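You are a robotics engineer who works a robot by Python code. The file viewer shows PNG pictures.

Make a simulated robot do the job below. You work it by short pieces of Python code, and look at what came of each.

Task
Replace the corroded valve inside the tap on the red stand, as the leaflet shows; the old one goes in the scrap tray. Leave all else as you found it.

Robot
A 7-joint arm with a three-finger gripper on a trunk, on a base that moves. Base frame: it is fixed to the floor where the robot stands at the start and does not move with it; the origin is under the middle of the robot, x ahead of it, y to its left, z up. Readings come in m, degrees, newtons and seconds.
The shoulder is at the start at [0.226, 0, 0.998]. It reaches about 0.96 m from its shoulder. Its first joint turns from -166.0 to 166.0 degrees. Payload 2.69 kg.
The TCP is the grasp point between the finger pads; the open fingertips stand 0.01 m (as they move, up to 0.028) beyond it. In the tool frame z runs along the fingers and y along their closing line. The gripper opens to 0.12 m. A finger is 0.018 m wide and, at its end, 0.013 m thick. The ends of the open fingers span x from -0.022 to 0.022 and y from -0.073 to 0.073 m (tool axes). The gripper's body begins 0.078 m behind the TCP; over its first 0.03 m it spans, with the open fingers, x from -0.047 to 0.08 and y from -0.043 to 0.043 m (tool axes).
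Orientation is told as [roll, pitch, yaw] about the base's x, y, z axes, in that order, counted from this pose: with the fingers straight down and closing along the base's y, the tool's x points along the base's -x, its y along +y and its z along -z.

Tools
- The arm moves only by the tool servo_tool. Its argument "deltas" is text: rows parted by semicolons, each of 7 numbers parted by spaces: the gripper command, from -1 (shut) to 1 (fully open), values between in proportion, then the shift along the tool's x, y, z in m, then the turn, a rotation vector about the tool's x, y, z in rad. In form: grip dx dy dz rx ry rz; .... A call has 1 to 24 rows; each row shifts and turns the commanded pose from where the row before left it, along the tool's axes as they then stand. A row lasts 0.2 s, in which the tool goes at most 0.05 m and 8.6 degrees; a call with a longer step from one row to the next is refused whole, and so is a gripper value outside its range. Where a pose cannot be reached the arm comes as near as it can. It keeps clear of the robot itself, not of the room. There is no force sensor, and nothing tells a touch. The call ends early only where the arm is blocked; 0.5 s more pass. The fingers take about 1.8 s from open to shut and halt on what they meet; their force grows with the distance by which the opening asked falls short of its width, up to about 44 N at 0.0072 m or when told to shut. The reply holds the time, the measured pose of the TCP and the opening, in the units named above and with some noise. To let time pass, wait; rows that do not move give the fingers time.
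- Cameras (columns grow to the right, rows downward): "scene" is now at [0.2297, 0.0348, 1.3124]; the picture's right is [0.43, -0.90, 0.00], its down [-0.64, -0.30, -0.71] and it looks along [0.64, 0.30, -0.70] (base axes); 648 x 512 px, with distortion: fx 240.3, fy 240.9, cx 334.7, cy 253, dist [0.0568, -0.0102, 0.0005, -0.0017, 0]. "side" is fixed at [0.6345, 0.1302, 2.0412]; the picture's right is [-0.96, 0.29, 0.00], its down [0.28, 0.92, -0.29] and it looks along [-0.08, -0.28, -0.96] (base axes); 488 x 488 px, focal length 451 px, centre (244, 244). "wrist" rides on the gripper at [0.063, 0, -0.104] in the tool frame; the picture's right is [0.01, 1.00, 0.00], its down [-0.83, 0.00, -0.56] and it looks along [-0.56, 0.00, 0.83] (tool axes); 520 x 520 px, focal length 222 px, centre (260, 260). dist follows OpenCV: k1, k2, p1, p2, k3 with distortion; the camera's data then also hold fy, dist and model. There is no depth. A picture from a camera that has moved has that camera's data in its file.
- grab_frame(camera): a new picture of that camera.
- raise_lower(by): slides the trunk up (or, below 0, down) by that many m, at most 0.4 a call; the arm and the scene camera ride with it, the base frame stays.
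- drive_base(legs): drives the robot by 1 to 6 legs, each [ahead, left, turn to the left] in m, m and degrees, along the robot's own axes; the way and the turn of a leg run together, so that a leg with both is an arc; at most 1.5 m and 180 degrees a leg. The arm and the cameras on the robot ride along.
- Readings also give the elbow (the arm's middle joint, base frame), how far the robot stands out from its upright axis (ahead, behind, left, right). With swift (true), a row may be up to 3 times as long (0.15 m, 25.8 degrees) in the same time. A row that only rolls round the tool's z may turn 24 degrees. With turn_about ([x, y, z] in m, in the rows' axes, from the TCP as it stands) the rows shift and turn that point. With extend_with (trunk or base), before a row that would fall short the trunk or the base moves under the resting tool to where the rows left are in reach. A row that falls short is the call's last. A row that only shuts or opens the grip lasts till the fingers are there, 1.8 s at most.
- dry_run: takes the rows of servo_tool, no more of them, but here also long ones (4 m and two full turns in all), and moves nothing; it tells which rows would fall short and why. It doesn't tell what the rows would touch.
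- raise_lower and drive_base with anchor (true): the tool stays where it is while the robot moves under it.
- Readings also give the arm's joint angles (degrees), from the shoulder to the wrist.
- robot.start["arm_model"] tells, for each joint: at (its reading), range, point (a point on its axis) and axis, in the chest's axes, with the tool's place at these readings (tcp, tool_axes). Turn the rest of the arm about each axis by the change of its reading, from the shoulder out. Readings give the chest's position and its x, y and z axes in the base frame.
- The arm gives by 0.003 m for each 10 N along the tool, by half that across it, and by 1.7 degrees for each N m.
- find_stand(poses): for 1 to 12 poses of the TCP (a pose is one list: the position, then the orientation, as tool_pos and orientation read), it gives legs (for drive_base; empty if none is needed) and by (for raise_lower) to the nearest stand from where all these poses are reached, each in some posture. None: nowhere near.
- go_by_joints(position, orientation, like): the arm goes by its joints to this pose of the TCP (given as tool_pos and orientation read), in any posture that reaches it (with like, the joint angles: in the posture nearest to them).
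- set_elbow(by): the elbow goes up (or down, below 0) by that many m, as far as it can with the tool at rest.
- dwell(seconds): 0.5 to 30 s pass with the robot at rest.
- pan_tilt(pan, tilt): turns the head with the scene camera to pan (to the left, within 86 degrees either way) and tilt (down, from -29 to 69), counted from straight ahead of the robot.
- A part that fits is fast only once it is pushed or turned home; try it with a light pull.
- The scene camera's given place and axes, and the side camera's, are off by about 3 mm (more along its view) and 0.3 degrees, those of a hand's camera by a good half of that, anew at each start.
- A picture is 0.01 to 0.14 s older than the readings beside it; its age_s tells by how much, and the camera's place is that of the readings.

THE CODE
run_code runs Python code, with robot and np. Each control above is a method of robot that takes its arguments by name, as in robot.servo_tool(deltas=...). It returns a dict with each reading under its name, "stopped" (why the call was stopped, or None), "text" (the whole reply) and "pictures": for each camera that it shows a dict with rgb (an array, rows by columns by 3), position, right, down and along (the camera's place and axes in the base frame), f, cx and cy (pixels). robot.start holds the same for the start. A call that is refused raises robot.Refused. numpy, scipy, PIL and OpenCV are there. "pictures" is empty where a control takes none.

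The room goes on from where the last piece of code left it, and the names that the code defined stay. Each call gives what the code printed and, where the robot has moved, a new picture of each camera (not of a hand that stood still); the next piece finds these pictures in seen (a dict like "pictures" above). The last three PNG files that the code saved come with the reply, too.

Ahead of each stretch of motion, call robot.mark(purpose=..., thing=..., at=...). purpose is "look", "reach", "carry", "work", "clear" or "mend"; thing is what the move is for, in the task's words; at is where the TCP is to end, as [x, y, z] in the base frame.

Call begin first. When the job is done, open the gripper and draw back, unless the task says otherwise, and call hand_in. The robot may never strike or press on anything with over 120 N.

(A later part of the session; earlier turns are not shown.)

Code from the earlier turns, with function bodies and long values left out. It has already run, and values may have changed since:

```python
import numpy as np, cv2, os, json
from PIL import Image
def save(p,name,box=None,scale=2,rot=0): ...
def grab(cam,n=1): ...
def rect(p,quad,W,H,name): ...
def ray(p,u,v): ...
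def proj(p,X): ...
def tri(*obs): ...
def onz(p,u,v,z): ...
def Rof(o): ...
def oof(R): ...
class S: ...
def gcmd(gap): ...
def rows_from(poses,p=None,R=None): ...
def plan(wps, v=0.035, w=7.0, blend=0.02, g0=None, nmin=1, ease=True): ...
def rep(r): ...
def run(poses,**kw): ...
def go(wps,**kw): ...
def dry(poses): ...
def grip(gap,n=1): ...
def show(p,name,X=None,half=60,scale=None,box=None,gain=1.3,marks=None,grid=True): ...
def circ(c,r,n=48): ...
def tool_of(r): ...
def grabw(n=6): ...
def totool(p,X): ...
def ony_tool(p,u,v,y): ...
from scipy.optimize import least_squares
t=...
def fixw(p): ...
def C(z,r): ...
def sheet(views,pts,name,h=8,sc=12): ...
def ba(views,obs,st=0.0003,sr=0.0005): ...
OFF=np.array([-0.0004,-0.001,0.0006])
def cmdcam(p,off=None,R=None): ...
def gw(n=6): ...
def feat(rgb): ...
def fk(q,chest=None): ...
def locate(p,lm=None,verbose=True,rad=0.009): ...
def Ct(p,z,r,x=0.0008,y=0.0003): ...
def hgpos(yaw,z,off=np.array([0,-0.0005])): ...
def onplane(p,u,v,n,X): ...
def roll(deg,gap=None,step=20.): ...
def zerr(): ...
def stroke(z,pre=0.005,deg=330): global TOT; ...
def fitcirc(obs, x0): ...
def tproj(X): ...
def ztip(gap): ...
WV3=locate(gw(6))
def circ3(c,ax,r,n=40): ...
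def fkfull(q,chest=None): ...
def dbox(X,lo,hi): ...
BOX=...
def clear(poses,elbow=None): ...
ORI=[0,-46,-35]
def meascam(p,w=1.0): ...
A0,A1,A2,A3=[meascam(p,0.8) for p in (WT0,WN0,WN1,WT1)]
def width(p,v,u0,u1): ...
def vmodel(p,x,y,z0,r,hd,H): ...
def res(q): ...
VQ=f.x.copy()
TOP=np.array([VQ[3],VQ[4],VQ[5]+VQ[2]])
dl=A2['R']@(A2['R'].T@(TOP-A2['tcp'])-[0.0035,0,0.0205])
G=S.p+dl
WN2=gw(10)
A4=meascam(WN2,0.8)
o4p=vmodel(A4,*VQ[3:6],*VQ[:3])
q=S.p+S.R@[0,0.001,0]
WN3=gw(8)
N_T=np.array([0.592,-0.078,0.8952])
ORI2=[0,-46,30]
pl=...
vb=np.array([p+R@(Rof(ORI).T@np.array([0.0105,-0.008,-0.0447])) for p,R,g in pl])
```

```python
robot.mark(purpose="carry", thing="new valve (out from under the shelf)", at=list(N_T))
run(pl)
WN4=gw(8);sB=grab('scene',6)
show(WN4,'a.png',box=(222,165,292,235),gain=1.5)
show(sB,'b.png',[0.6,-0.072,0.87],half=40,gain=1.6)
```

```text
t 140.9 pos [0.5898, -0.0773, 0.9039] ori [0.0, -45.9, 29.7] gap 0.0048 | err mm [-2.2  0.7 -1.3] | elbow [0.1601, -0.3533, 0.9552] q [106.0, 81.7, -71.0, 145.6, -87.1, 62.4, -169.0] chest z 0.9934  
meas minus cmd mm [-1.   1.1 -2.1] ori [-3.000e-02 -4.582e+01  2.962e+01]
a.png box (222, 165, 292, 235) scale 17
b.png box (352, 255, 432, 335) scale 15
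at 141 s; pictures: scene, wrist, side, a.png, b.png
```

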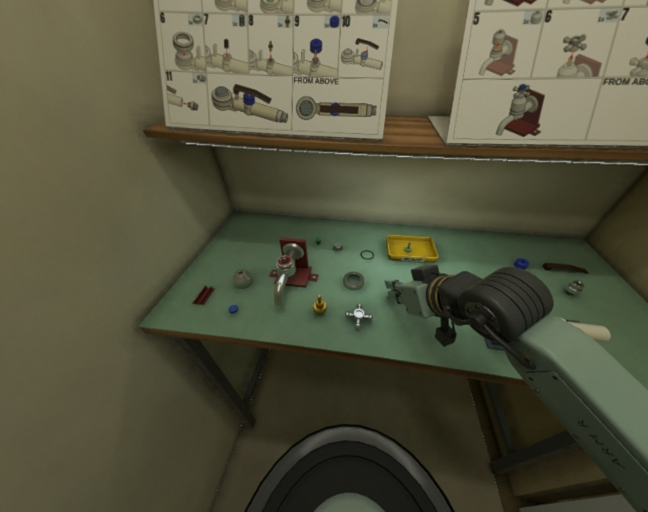

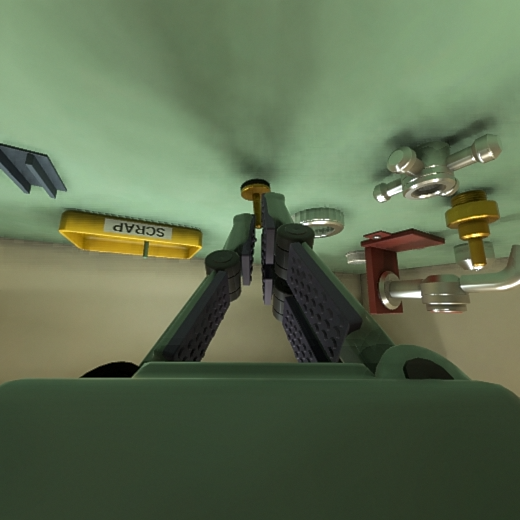

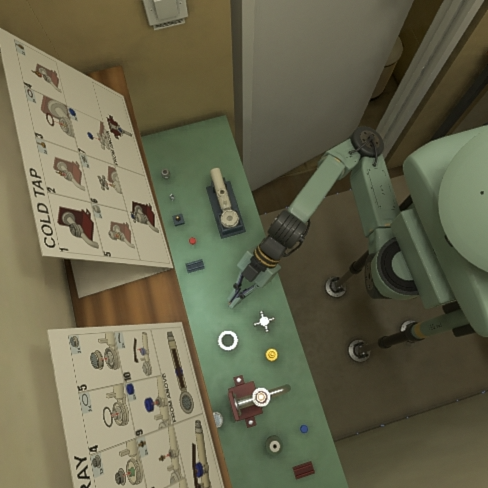

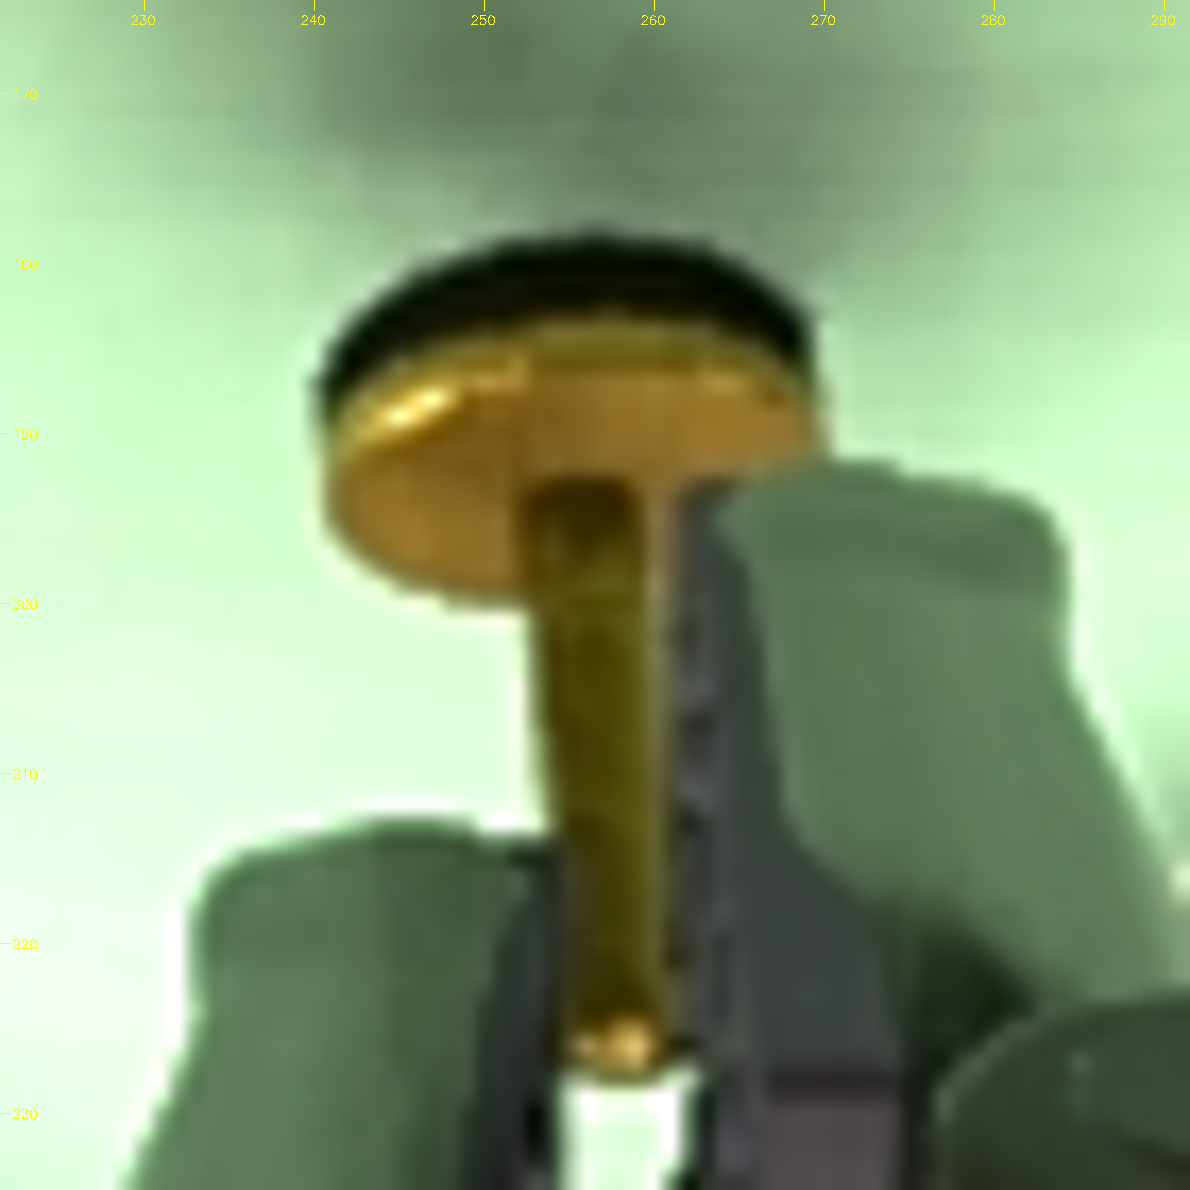

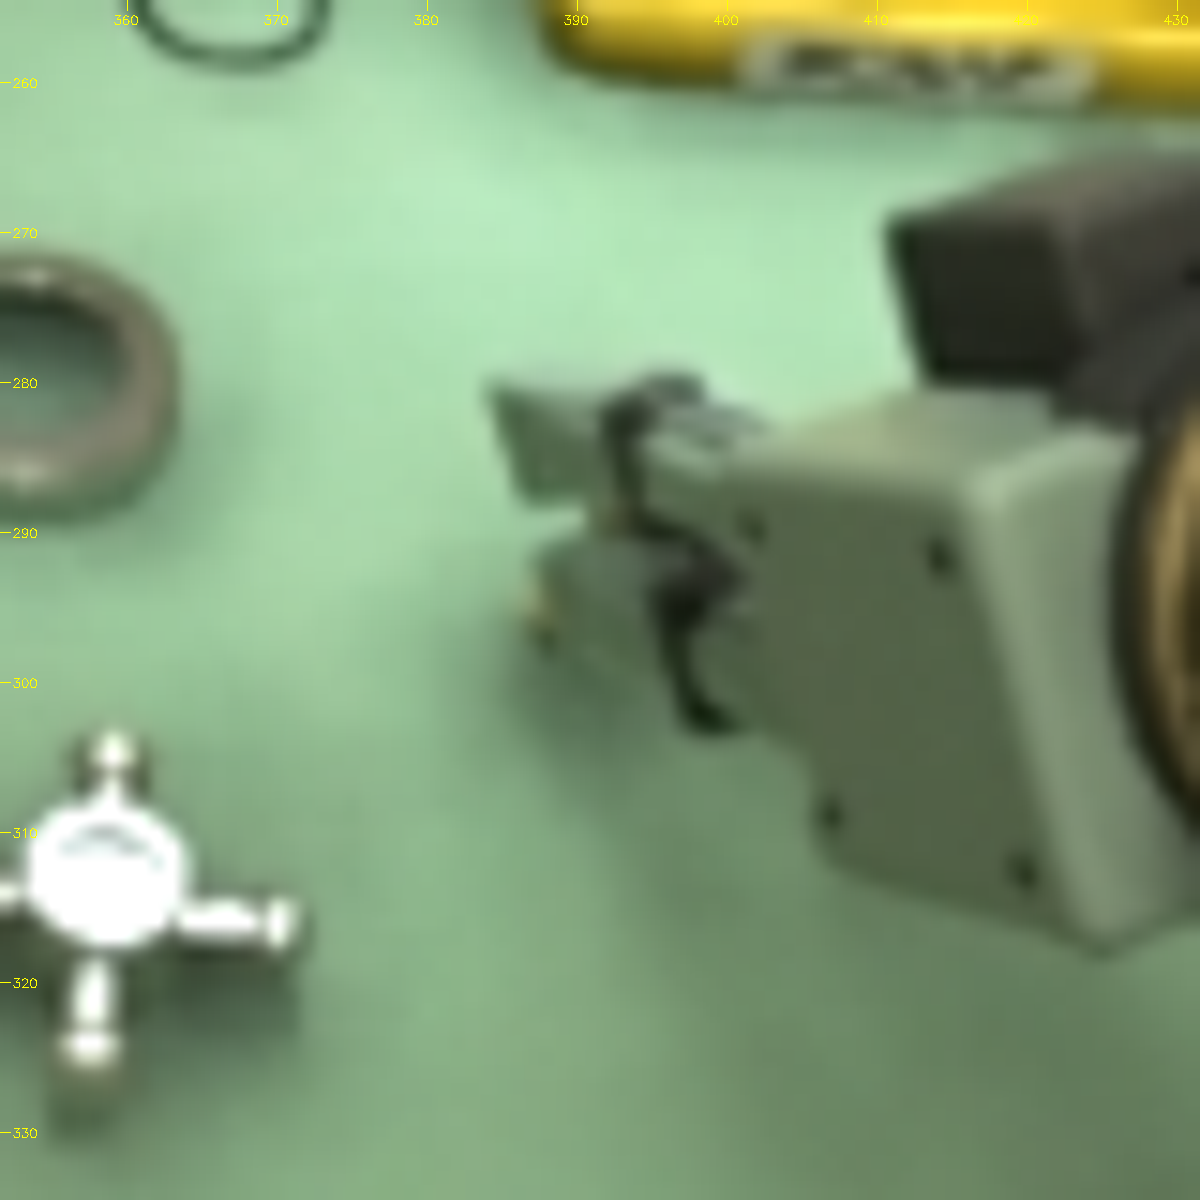

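```python
N_T=np.array([0.592,-0.078,0.8957])
go([(N_T,)],v=0.005)
WN5=gw(4)
run([(S.p.copy(),S.R.copy(),gcmd(g)) for g in (0.006,0.012,0.018)])
WN6=gw(8)
show(WN5,'a.png',box=(222,165,292,235),gain=1.5)
show(WN6,'b.png',box=(222,165,292,235),gain=1.5)
```

```text
t 142.0 pos [0.5904, -0.0781, 0.895] ori [-0.1, -45.9, 29.7] gap 0.0048 | err mm [-1.6 -0.1 -0.7] | elbow [0.1576, -0.3541, 0.9466] q [106.5, 80.9, -72.6, 145.8, -88.6, 61.9, -169.5] chest z 0.9935  
meas minus cmd mm [-1.1 -0.3  0.9] ori [ -0.07 -46.03  29.59]
t 143.1 pos [0.5911, -0.0783, 0.8953] ori [-0.1, -45.9, 29.7] gap 0.0173 | err mm [-0.9 -0.3 -0.4] | elbow [0.1584, -0.3523, 0.9459] q [106.4, 80.9, -72.8, 145.9, -88.9, 61.8, -169.2] chest z 0.9934  
meas minus cmd mm [-1.6  0.2  0.1] ori [ -0.06 -45.99  29.75]
a.png box (222, 165, 292, 235) scale 17
b.png box (222, 165, 292, 235) scale 17
at 143 s; pictures: scene, wrist, side, a.png, b.png
```

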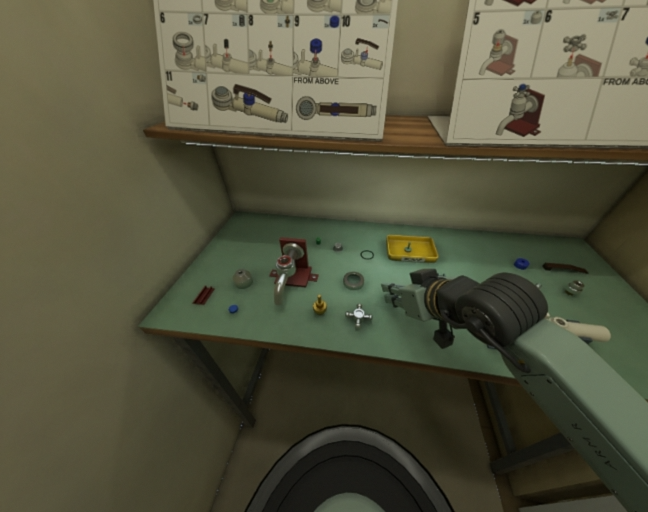

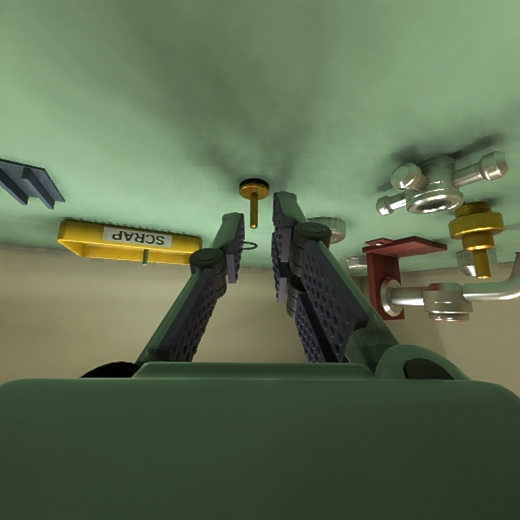

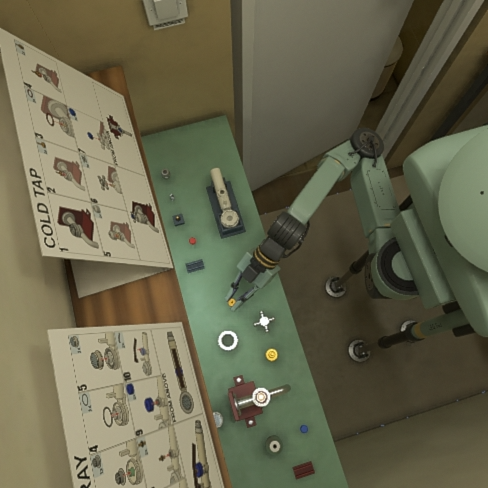

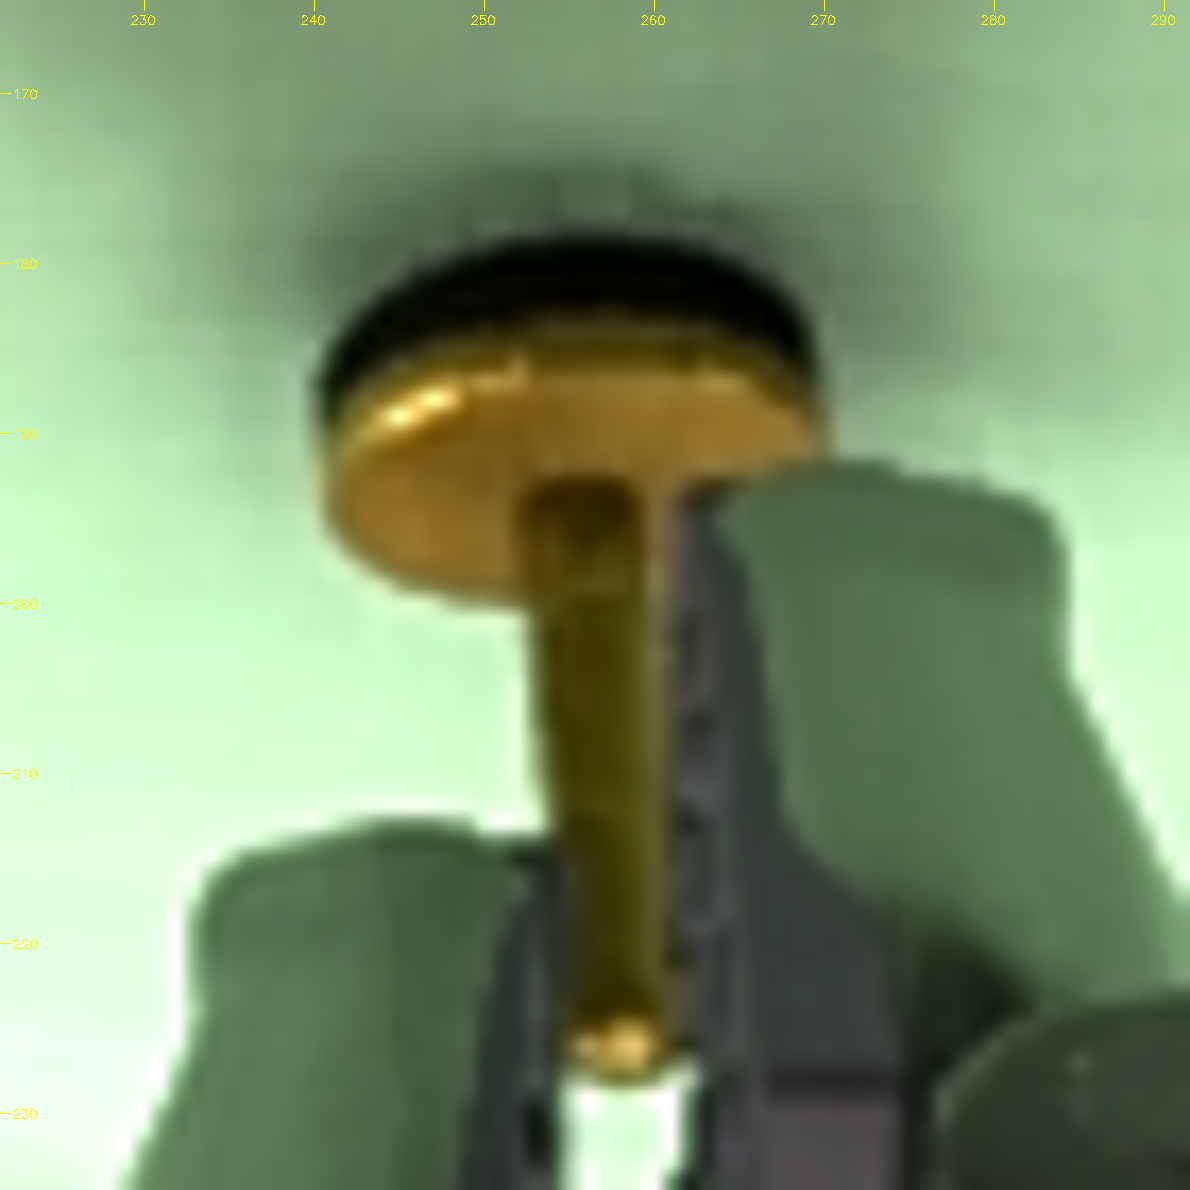

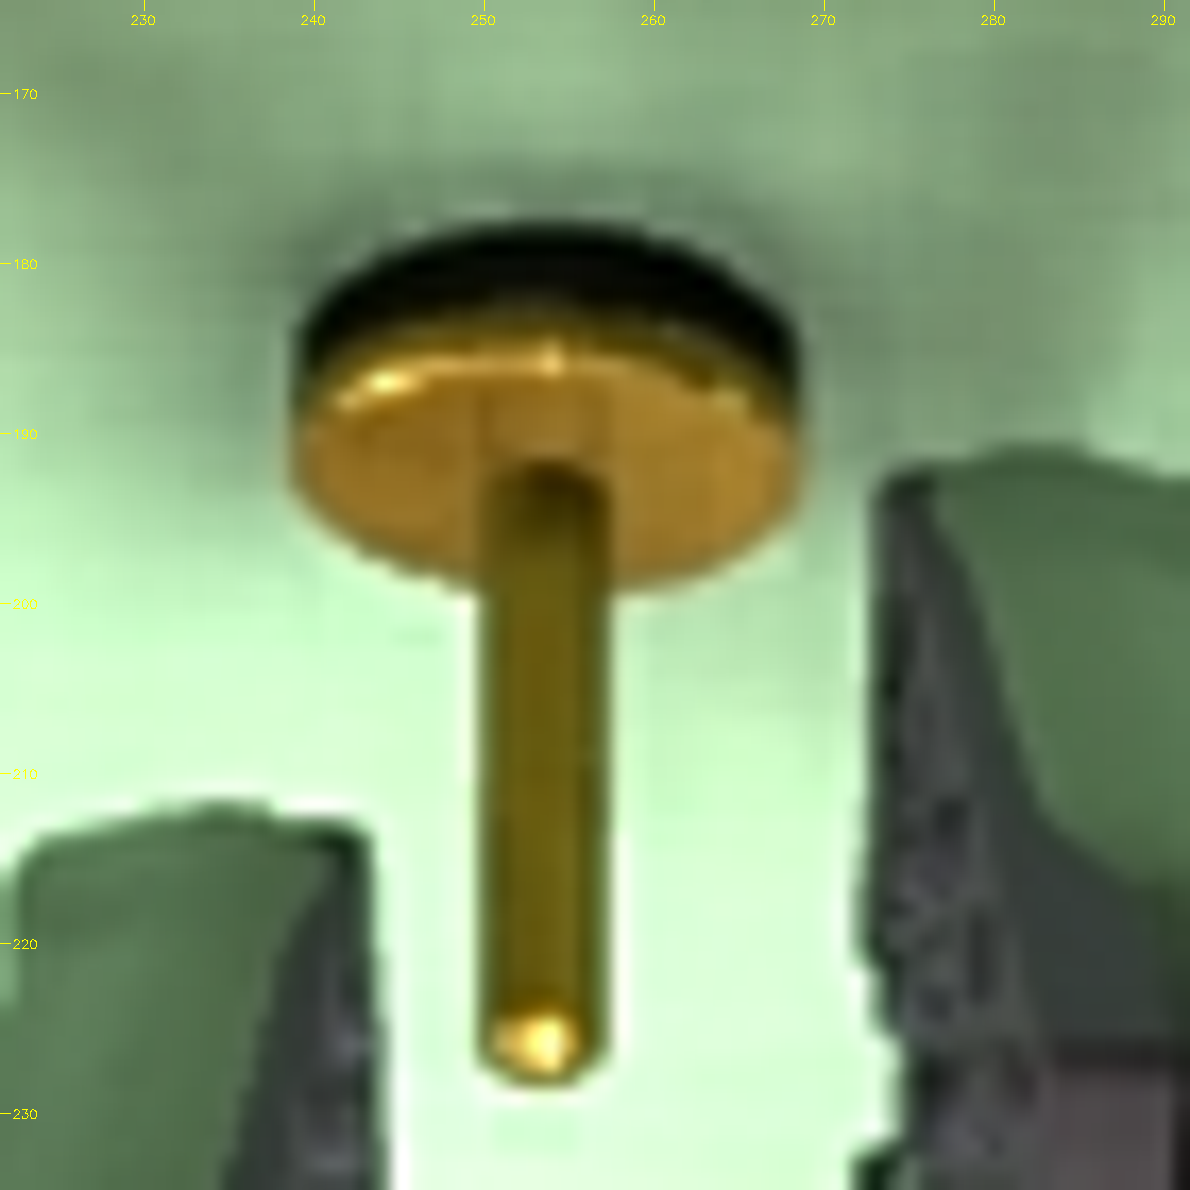

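```python
import inspect
print(S.p,oof(S.R),S.g)
print({k:v for k,v in S.last.items() if k not in('pictures','text')})
```

```text
[ 0.592  -0.078   0.8957] [  0. -46.  30.] -0.7
{'stopped': None, 'time': 143.1, 'tool_pos': [0.5911, -0.0783, 0.8953], 'orientation': [-0.1, -45.9, 29.7], 'finger_gap': 0.0173, 'joint angles': [106.4, 80.9, -72.8, 145.9, -88.9, 61.8, -169.2], 'elbow': [0.1584, -0.3523, 0.9459], "joints allow a turn about the tool's z of": [340.0, 0.0], 'trunk travel left (down, up)': [-0.57, 0.043], 'robot x, y, heading': [-0.0011, 0.0015, 0.3], 'stands out': [0.624, 0.306, 0.306, 0.421], 'chest position': [0.1263, 0.0003, 0.9934], 'chest axes': [[1.0, 0.0, 0.0], [0.0, 1.0, 0.0], [0.0, 0.0, 1.0]], 'head pan, tilt': [8.0, 42.0]}
at 143 s; pictures: none, as the robot has not moved
```

```python
W=gw(8)
pm=meascam(W,0.8)
show(pm,'a.png',box=(200,150,320,270))
Image.fromarray(np.clip(W['rgb']*1.2,0,255).astype(np.uint8)).resize((1040,1040),Image.BICUBIC).save('b.png')
obs=np.array([238.7,268.8,177.3,np.nan,253.5,226.3])
def res(t):
    m=vmodel(pm,t[0],t[1],0.852+t[2],0.0095,0.0052,0.0272)
    r=(m-obs);r=r[~np.isnan(r)]
    return np.r_[r/0.4,t[2]/0.0007]
f=least_squares(res,[0.604,-0.073,0],x_scale=.001);print(f.x,f.fun.round(2))
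top=np.array([f.x[0],f.x[1],0.852+f.x[2]+0.0272]);print(top, (pm['R'].T@(top-pm['tcp'])*1000).round(1), (S.R.T@(top-S.p-OFF)*1000).round(1))
print(BOX)
s=grab('scene',3);show(s,'c.png',X=[0.604,-0.073,0.87],half=70)
```

```text
meas minus cmd mm [-1.6  0.2  0.1] ori [ -0.06 -45.99  29.75]
a.png box (200, 150, 320, 270) scale 10
[ 6.03689966e-01 -7.44297622e-02 -1.62469557e-05] [ 0.28  0.08 -0.07 -0.35  0.08 -0.02]
[ 0.60368997 -0.07442976  0.87918375] [ 2.8 -2.8 21.8] [ 3.5 -2.1 21.1]
{'shelf': ([0.7, -0.65, 1.132], [0.92, 0.46, 1.5]), 'spray': ([0.5, -0.47, 0.85], [0.615, -0.22, 0.94]), 'holder': ([0.67, -0.36, 0.85], [0.71, -0.31, 0.888]), 'conn': ([0.655, -0.5, 0.85], [0.705, -0.45, 0.892]), 'knob/lever': ([0.735, -0.56, 0.85], [0.78, -0.385, 0.878]), 'stand': ([0.53, 0.13, 0.85], [0.68, 0.21, 0.952]), 'headgear': ([0.53, 0.068, 0.85], [0.565, 0.1, 0.908]), 'handle': ([0.51, -0.03, 0.85], [0.57, 0.03, 0.876]), 'chring': ([0.62, 0.0, 0.85], [0.67, 0.055, 0.866]), 'wallR': ([-1, -1, 0], [2, -0.625, 2]), 'wallB': ([0.912, -1, 0], [2, 1, 2])}
c.png box (323, 224, 463, 364) scale 8
at 143 s; pictures: a.png, b.png, c.png
```

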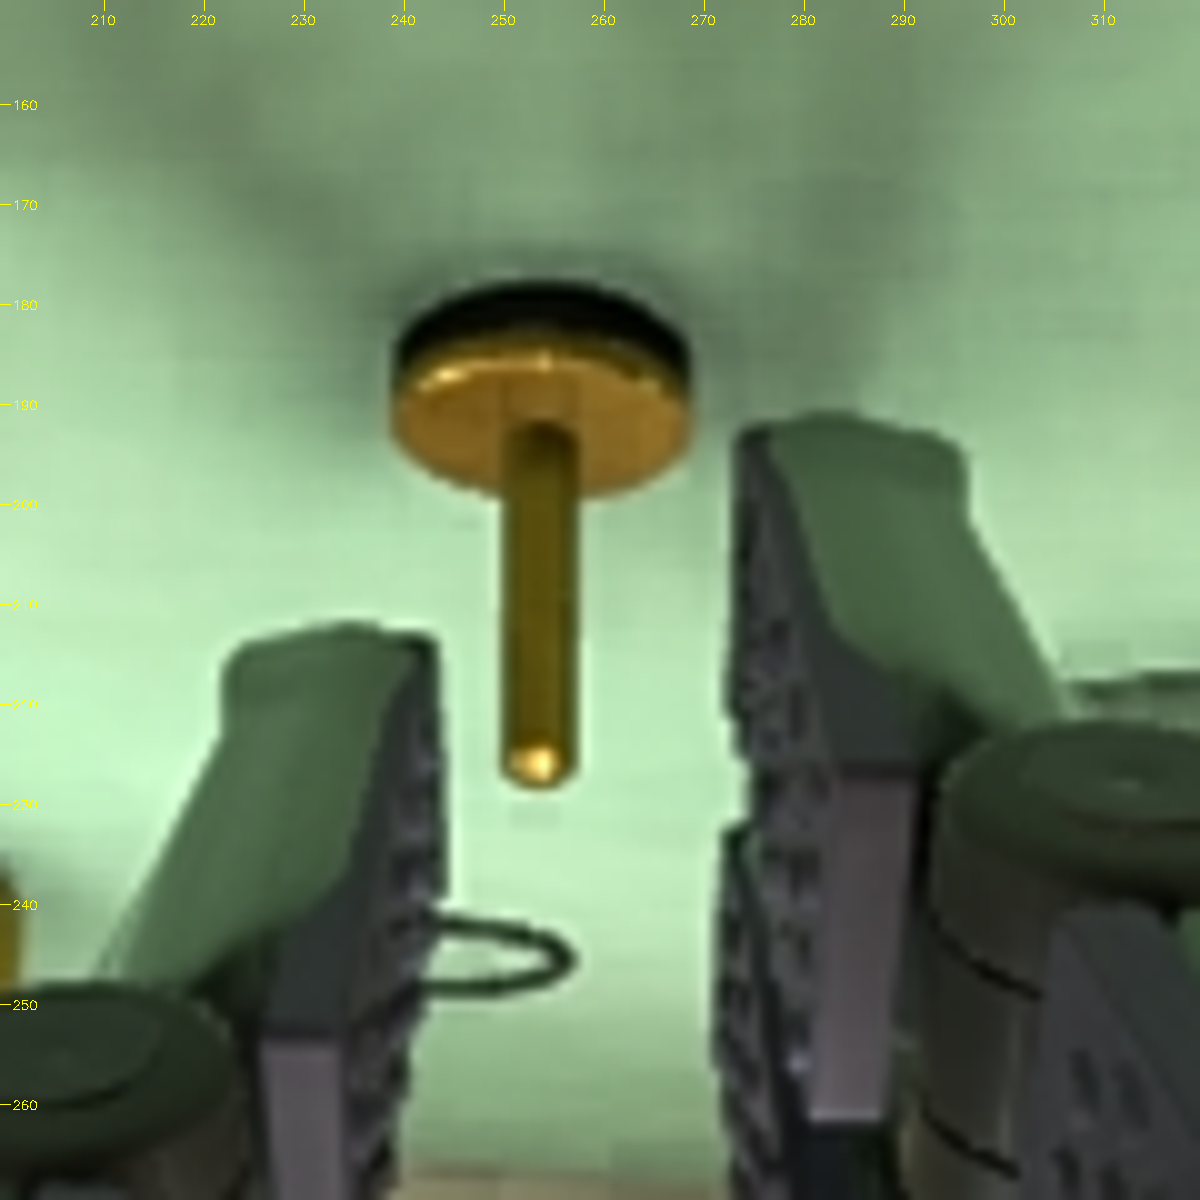

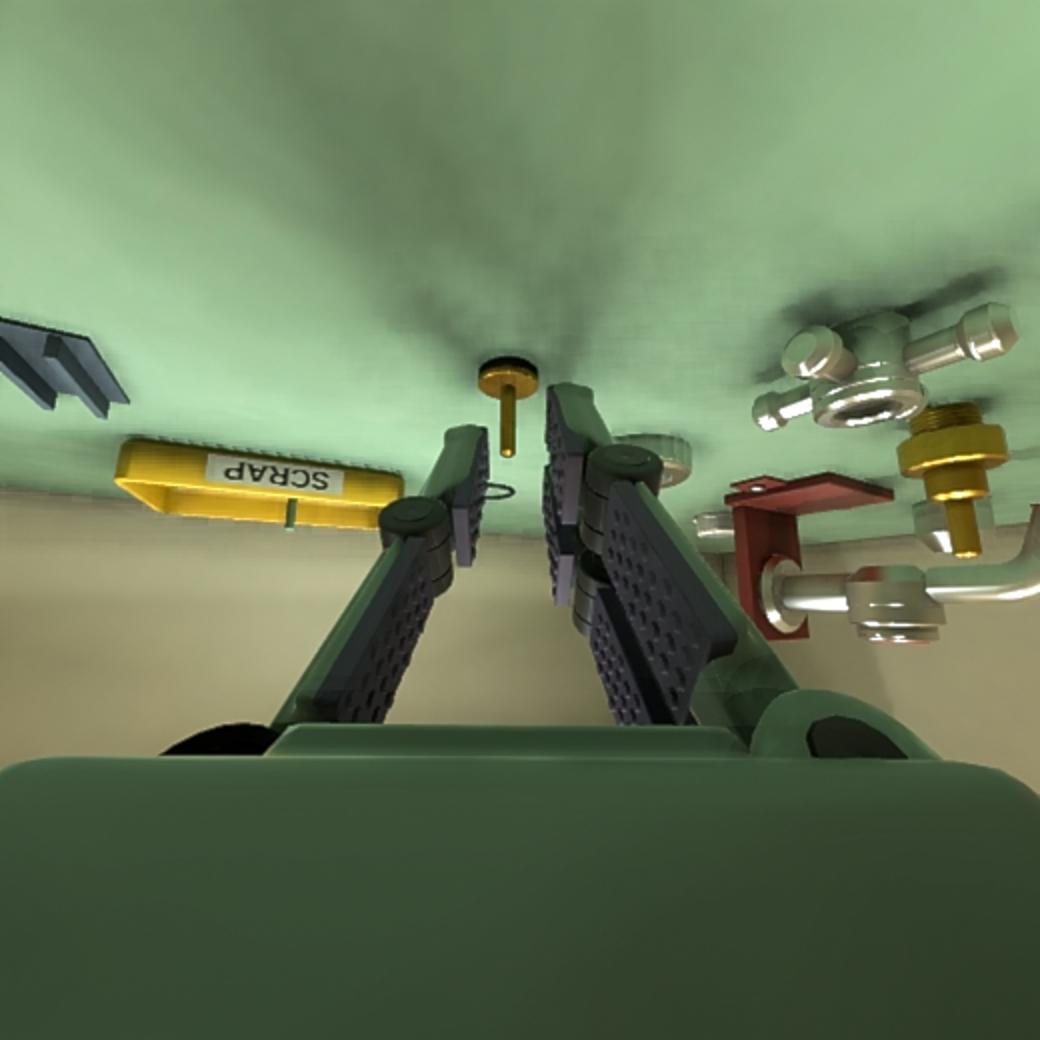

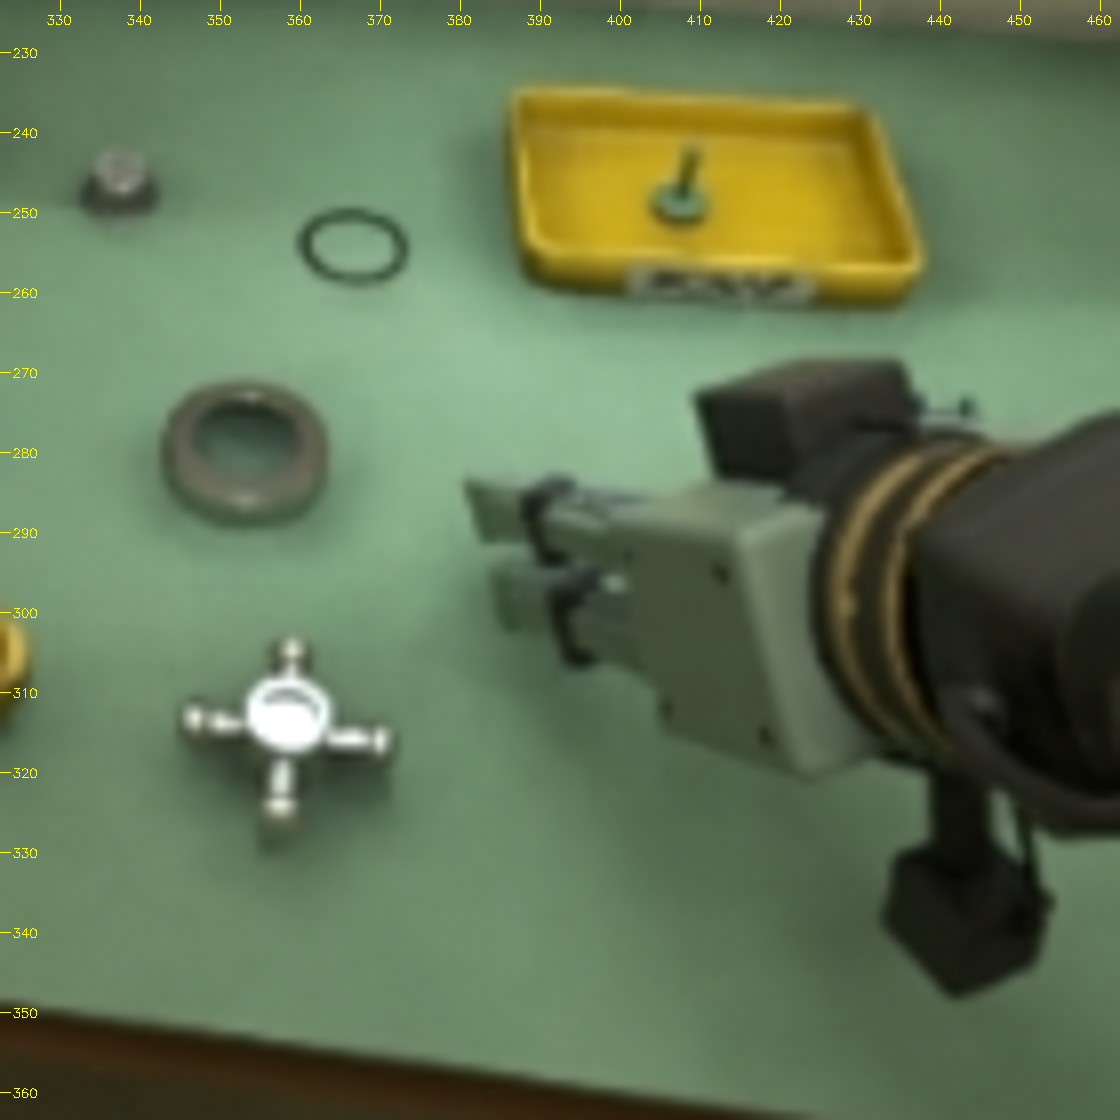

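```python
NV=top.copy()
G2=NV+[0.0063,0,0.0205]-OFF
print(G2)
wps=[(S.p+[-0.001,-0.0005,0.014],[0,-40,27],0.024),(G2+[0,0,0.022],[0,0,0],0.018),(G2+[0,0,0.012],None,0.015)]
P=plan(wps,v=0.02,w=6.5,blend=0.01);print(len(P))
for p,R,g in P: print(p.round(4),oof(R).round(1),(R.T@(NV-p-OFF)*1000).round(1))
r=dry(P)
P2=P+[(G2,Rof([0,0,0]),-1),(G2+[0,0,0.13],Rof([0,0,0]),-1),(np.array([0.6092,0.172,1.02]),Rof([0,0,0]),-1),(np.array([0.6092,0.172,0.974]),Rof([0,0,0]),-1)]
r=dry(P2)
print({k:v for k,v in r.items() if k not in('pictures','text')})
```

```text
[ 0.61038997 -0.07342976  0.89908375]
11
[ 0.5917 -0.0782  0.9003] [  0. -44.  29.] [ 5.6 -1.9 24.8]
[ 0.5915 -0.0783  0.9084] [  0.1 -39.8  26.8] [ 8.8 -1.3 31.6]
[ 0.5936 -0.0778  0.9112] [  1.4 -34.6  22.7] [ 9.2 -0.8 33.3]
[ 0.5962 -0.0771  0.9127] [  2.1 -29.4  18.8] [ 9.2 -0.3 34. ]
[ 0.5987 -0.0765  0.9142] [  2.5 -24.1  15.3] [ 9.1 -0.  35. ]
[ 0.6013 -0.0758  0.9157] [  2.5 -18.8  11.9] [ 8.9  0.2 36.3]
[ 0.6038 -0.0751  0.9172] [  2.2 -13.5   8.6] [ 8.5  0.2 37.7]
[ 0.6064 -0.0745  0.9187] [ 1.6 -8.2  5.3] [ 7.9  0.2 39.4]
[ 0.6089 -0.0738  0.9202] [ 0.7 -3.   2. ] [ 7.   0.1 41.3]
[ 0.6104 -0.0734  0.9177] [0. 0. 0.] [ 6.3  0.  39.1]
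[ 0.6104 -0.0734  0.9111] [0. 0. 0.] [ 6.3 -0.  32.5]
every row is in reach
every row is in reach
{'stopped': None, 'every row is in reach': ''}
at 143 s; pictures: scene, wrist, side
```

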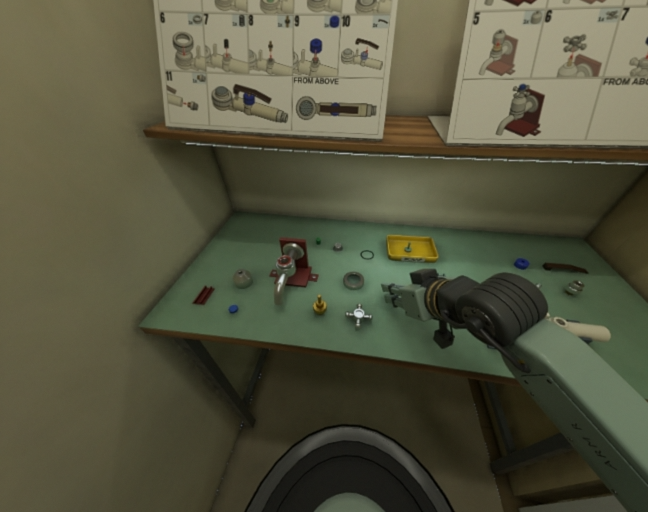

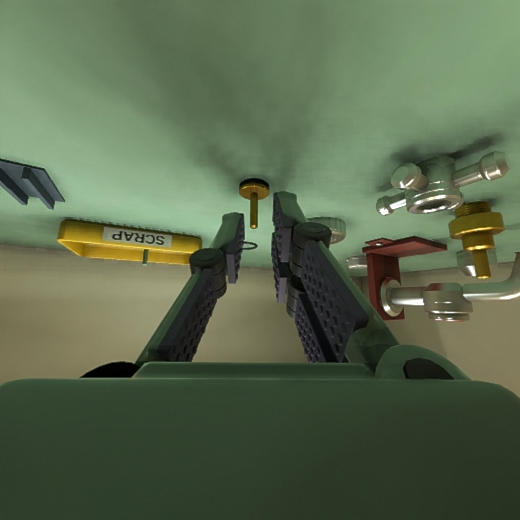

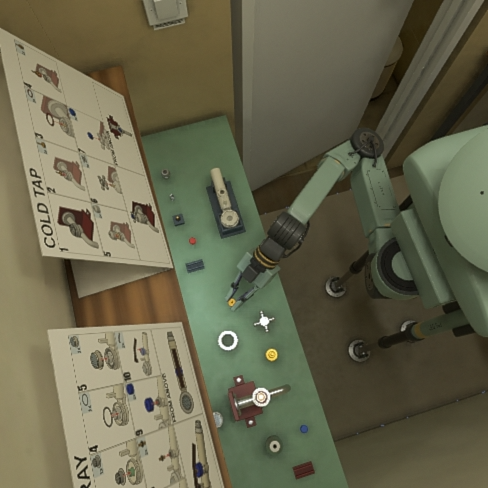

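```python
robot.mark(purpose="reach", thing="new valve (upright hold on its stem)", at=[0.610,-0.074,0.900])
wps=[(S.p+[-0.001,-0.0005,0.015],[0,-40,27],0.021),(G2+[0,0,0.022],[0,0,0],0.016),(G2+[0,0,0.012],None,0.015)]
P=plan(wps,v=0.016,w=6.0,blend=0.008);print(len(P))
run(P)
WN7=gw(8);pm=meascam(WN7,0.8)
show(pm,'a.png',box=(200,150,320,270),marks=[NV,circ(NV-[0,0,0.0272],0.0095,60),circ(NV-[0,0,0.022],0.0095,60)])
print(S.last['joint angles'],S.last['elbow'])
```

```text
12
t 145.9 pos [0.6101, -0.0728, 0.9104] ori [0.1, 0.0, -0.2] gap 0.0156 | err mm [-0.3  0.6 -0.7] | elbow [0.3463, -0.3154, 1.1207] q [75.5, 109.5, -76.2, 120.4, -66.3, 91.4, -132.2] chest z 0.9939  
meas minus cmd mm [-1.3 -0.6 -0.6] ori [ 0.06  0.01 -0.28]
a.png box (200, 150, 320, 270) scale 10
[75.5, 109.5, -76.2, 120.4, -66.3, 91.4, -132.2] [0.3463, -0.3154, 1.1207]
at 146 s; pictures: scene, wrist, side, a.png
```

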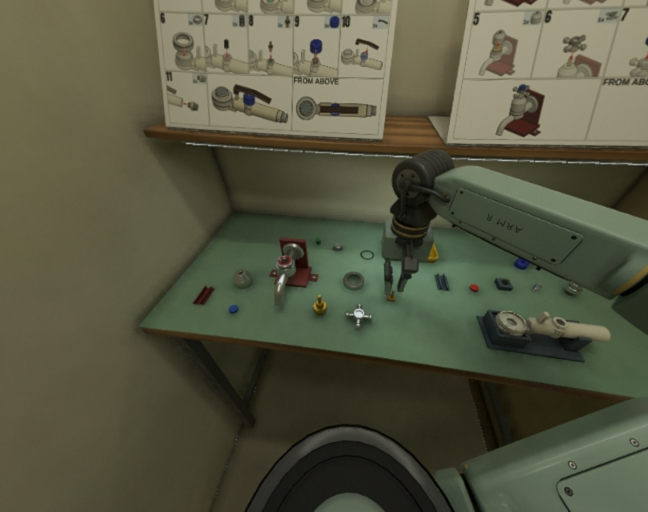

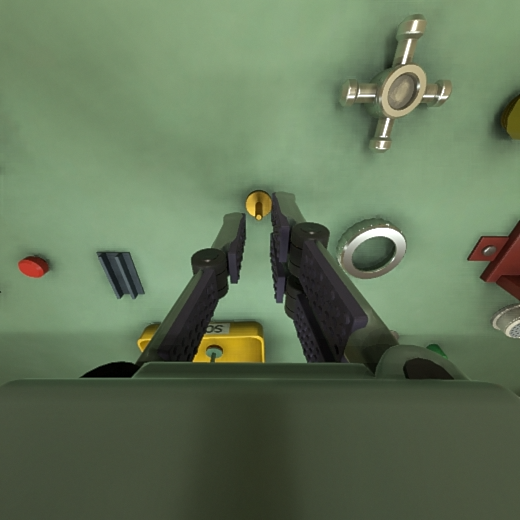

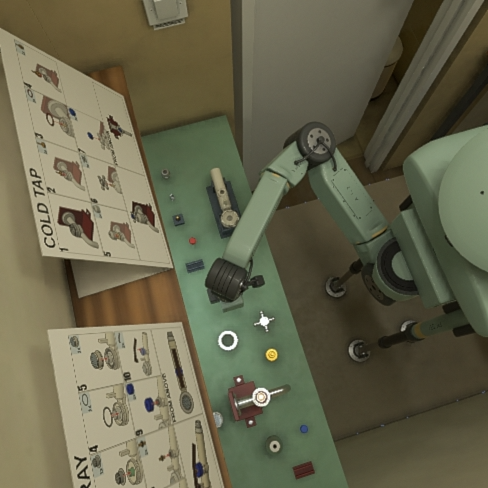

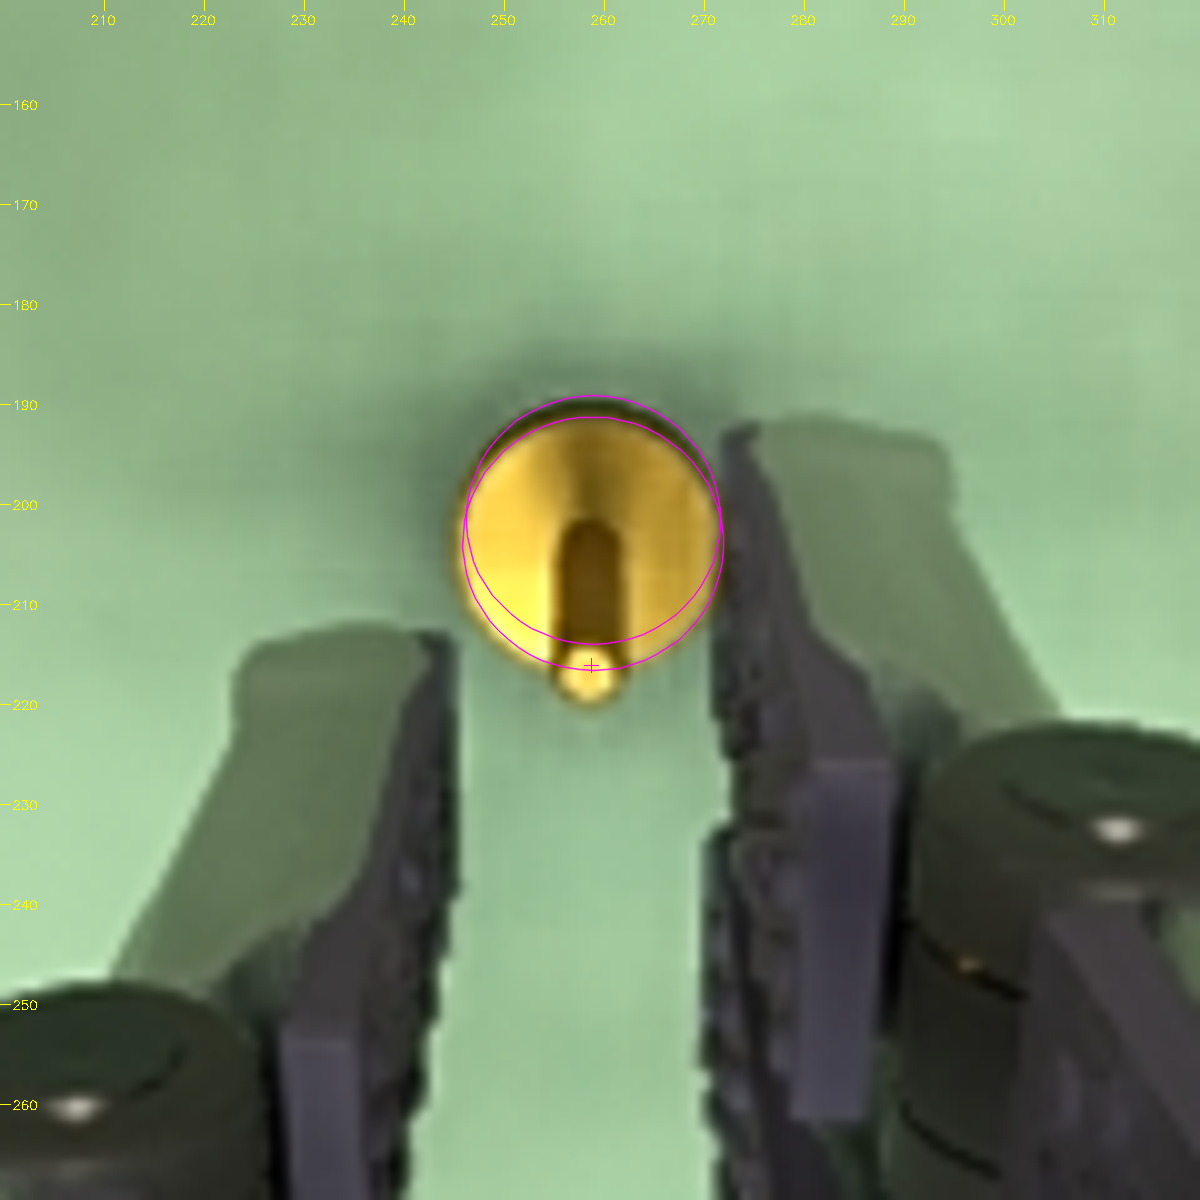

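```python
t=onz(pm,(258.5,217.0),0.8792);print(t,(pm['R'].T@(t-pm['tcp'])*1000).round(2), tproj([0.0063,0,0.0205]))
dx=(pm['R'].T@(t-pm['tcp']))
G3=S.p+np.array([0.0063-dx[0],dx[1],0.0205-dx[2]]);print(G3,G2)
go([(np.array([G3[0],G3[1],G3[2]]),None,0.013)],v=0.005,nmin=4)
WN8=gw(8);pm=meascam(WN8,0.8)
show(pm,'a.png',box=(200,150,320,270),marks=[t])
show(WV3,'b.png',box=(200,150,320,270))
```

```text
Traceback (most recent call last):
  File "code74", line 1, in <module>
    t=onz(pm,(258.5,217.0),0.8792);print(t,(pm['R'].T@(t-pm['tcp'])*1000).round(2), tproj([0.0063,0,0.0205]))
TypeError: onz() missing 1 required positional argument: 'z'
at 146 s; pictures: none, as the robot has not moved
```

```python
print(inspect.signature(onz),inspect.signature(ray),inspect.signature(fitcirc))
t=onz(pm,258.5,217.0,0.8792);print(t,(pm['R'].T@(t-pm['tcp'])*1000).round(2), tproj([0.0063,0,0.0205]))
dx=(pm['R'].T@(t-pm['tcp']))
G3=S.p+np.array([0.0063-dx[0],dx[1],0.0205-dx[2]]);print(G3,G2)
assert np.linalg.norm(G3-G2)<0.003
go([(G3,None,0.013)],v=0.005,nmin=4)
WN8=gw(8);pm=meascam(WN8,0.8)
show(pm,'a.png',box=(200,150,320,270),marks=[t])
show(WV3,'b.png',box=(200,150,320,270))
```

```text
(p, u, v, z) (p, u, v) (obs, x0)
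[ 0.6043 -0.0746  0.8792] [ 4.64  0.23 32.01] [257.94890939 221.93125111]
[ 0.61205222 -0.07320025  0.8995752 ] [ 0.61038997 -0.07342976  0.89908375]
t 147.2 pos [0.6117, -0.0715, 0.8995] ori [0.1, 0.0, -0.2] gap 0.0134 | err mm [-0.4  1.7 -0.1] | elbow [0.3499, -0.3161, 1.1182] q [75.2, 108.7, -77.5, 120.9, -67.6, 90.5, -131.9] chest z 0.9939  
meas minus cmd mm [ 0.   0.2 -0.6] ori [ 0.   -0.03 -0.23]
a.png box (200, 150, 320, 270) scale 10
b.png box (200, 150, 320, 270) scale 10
at 147 s; pictures: scene, wrist, side, a.png, b.png
```

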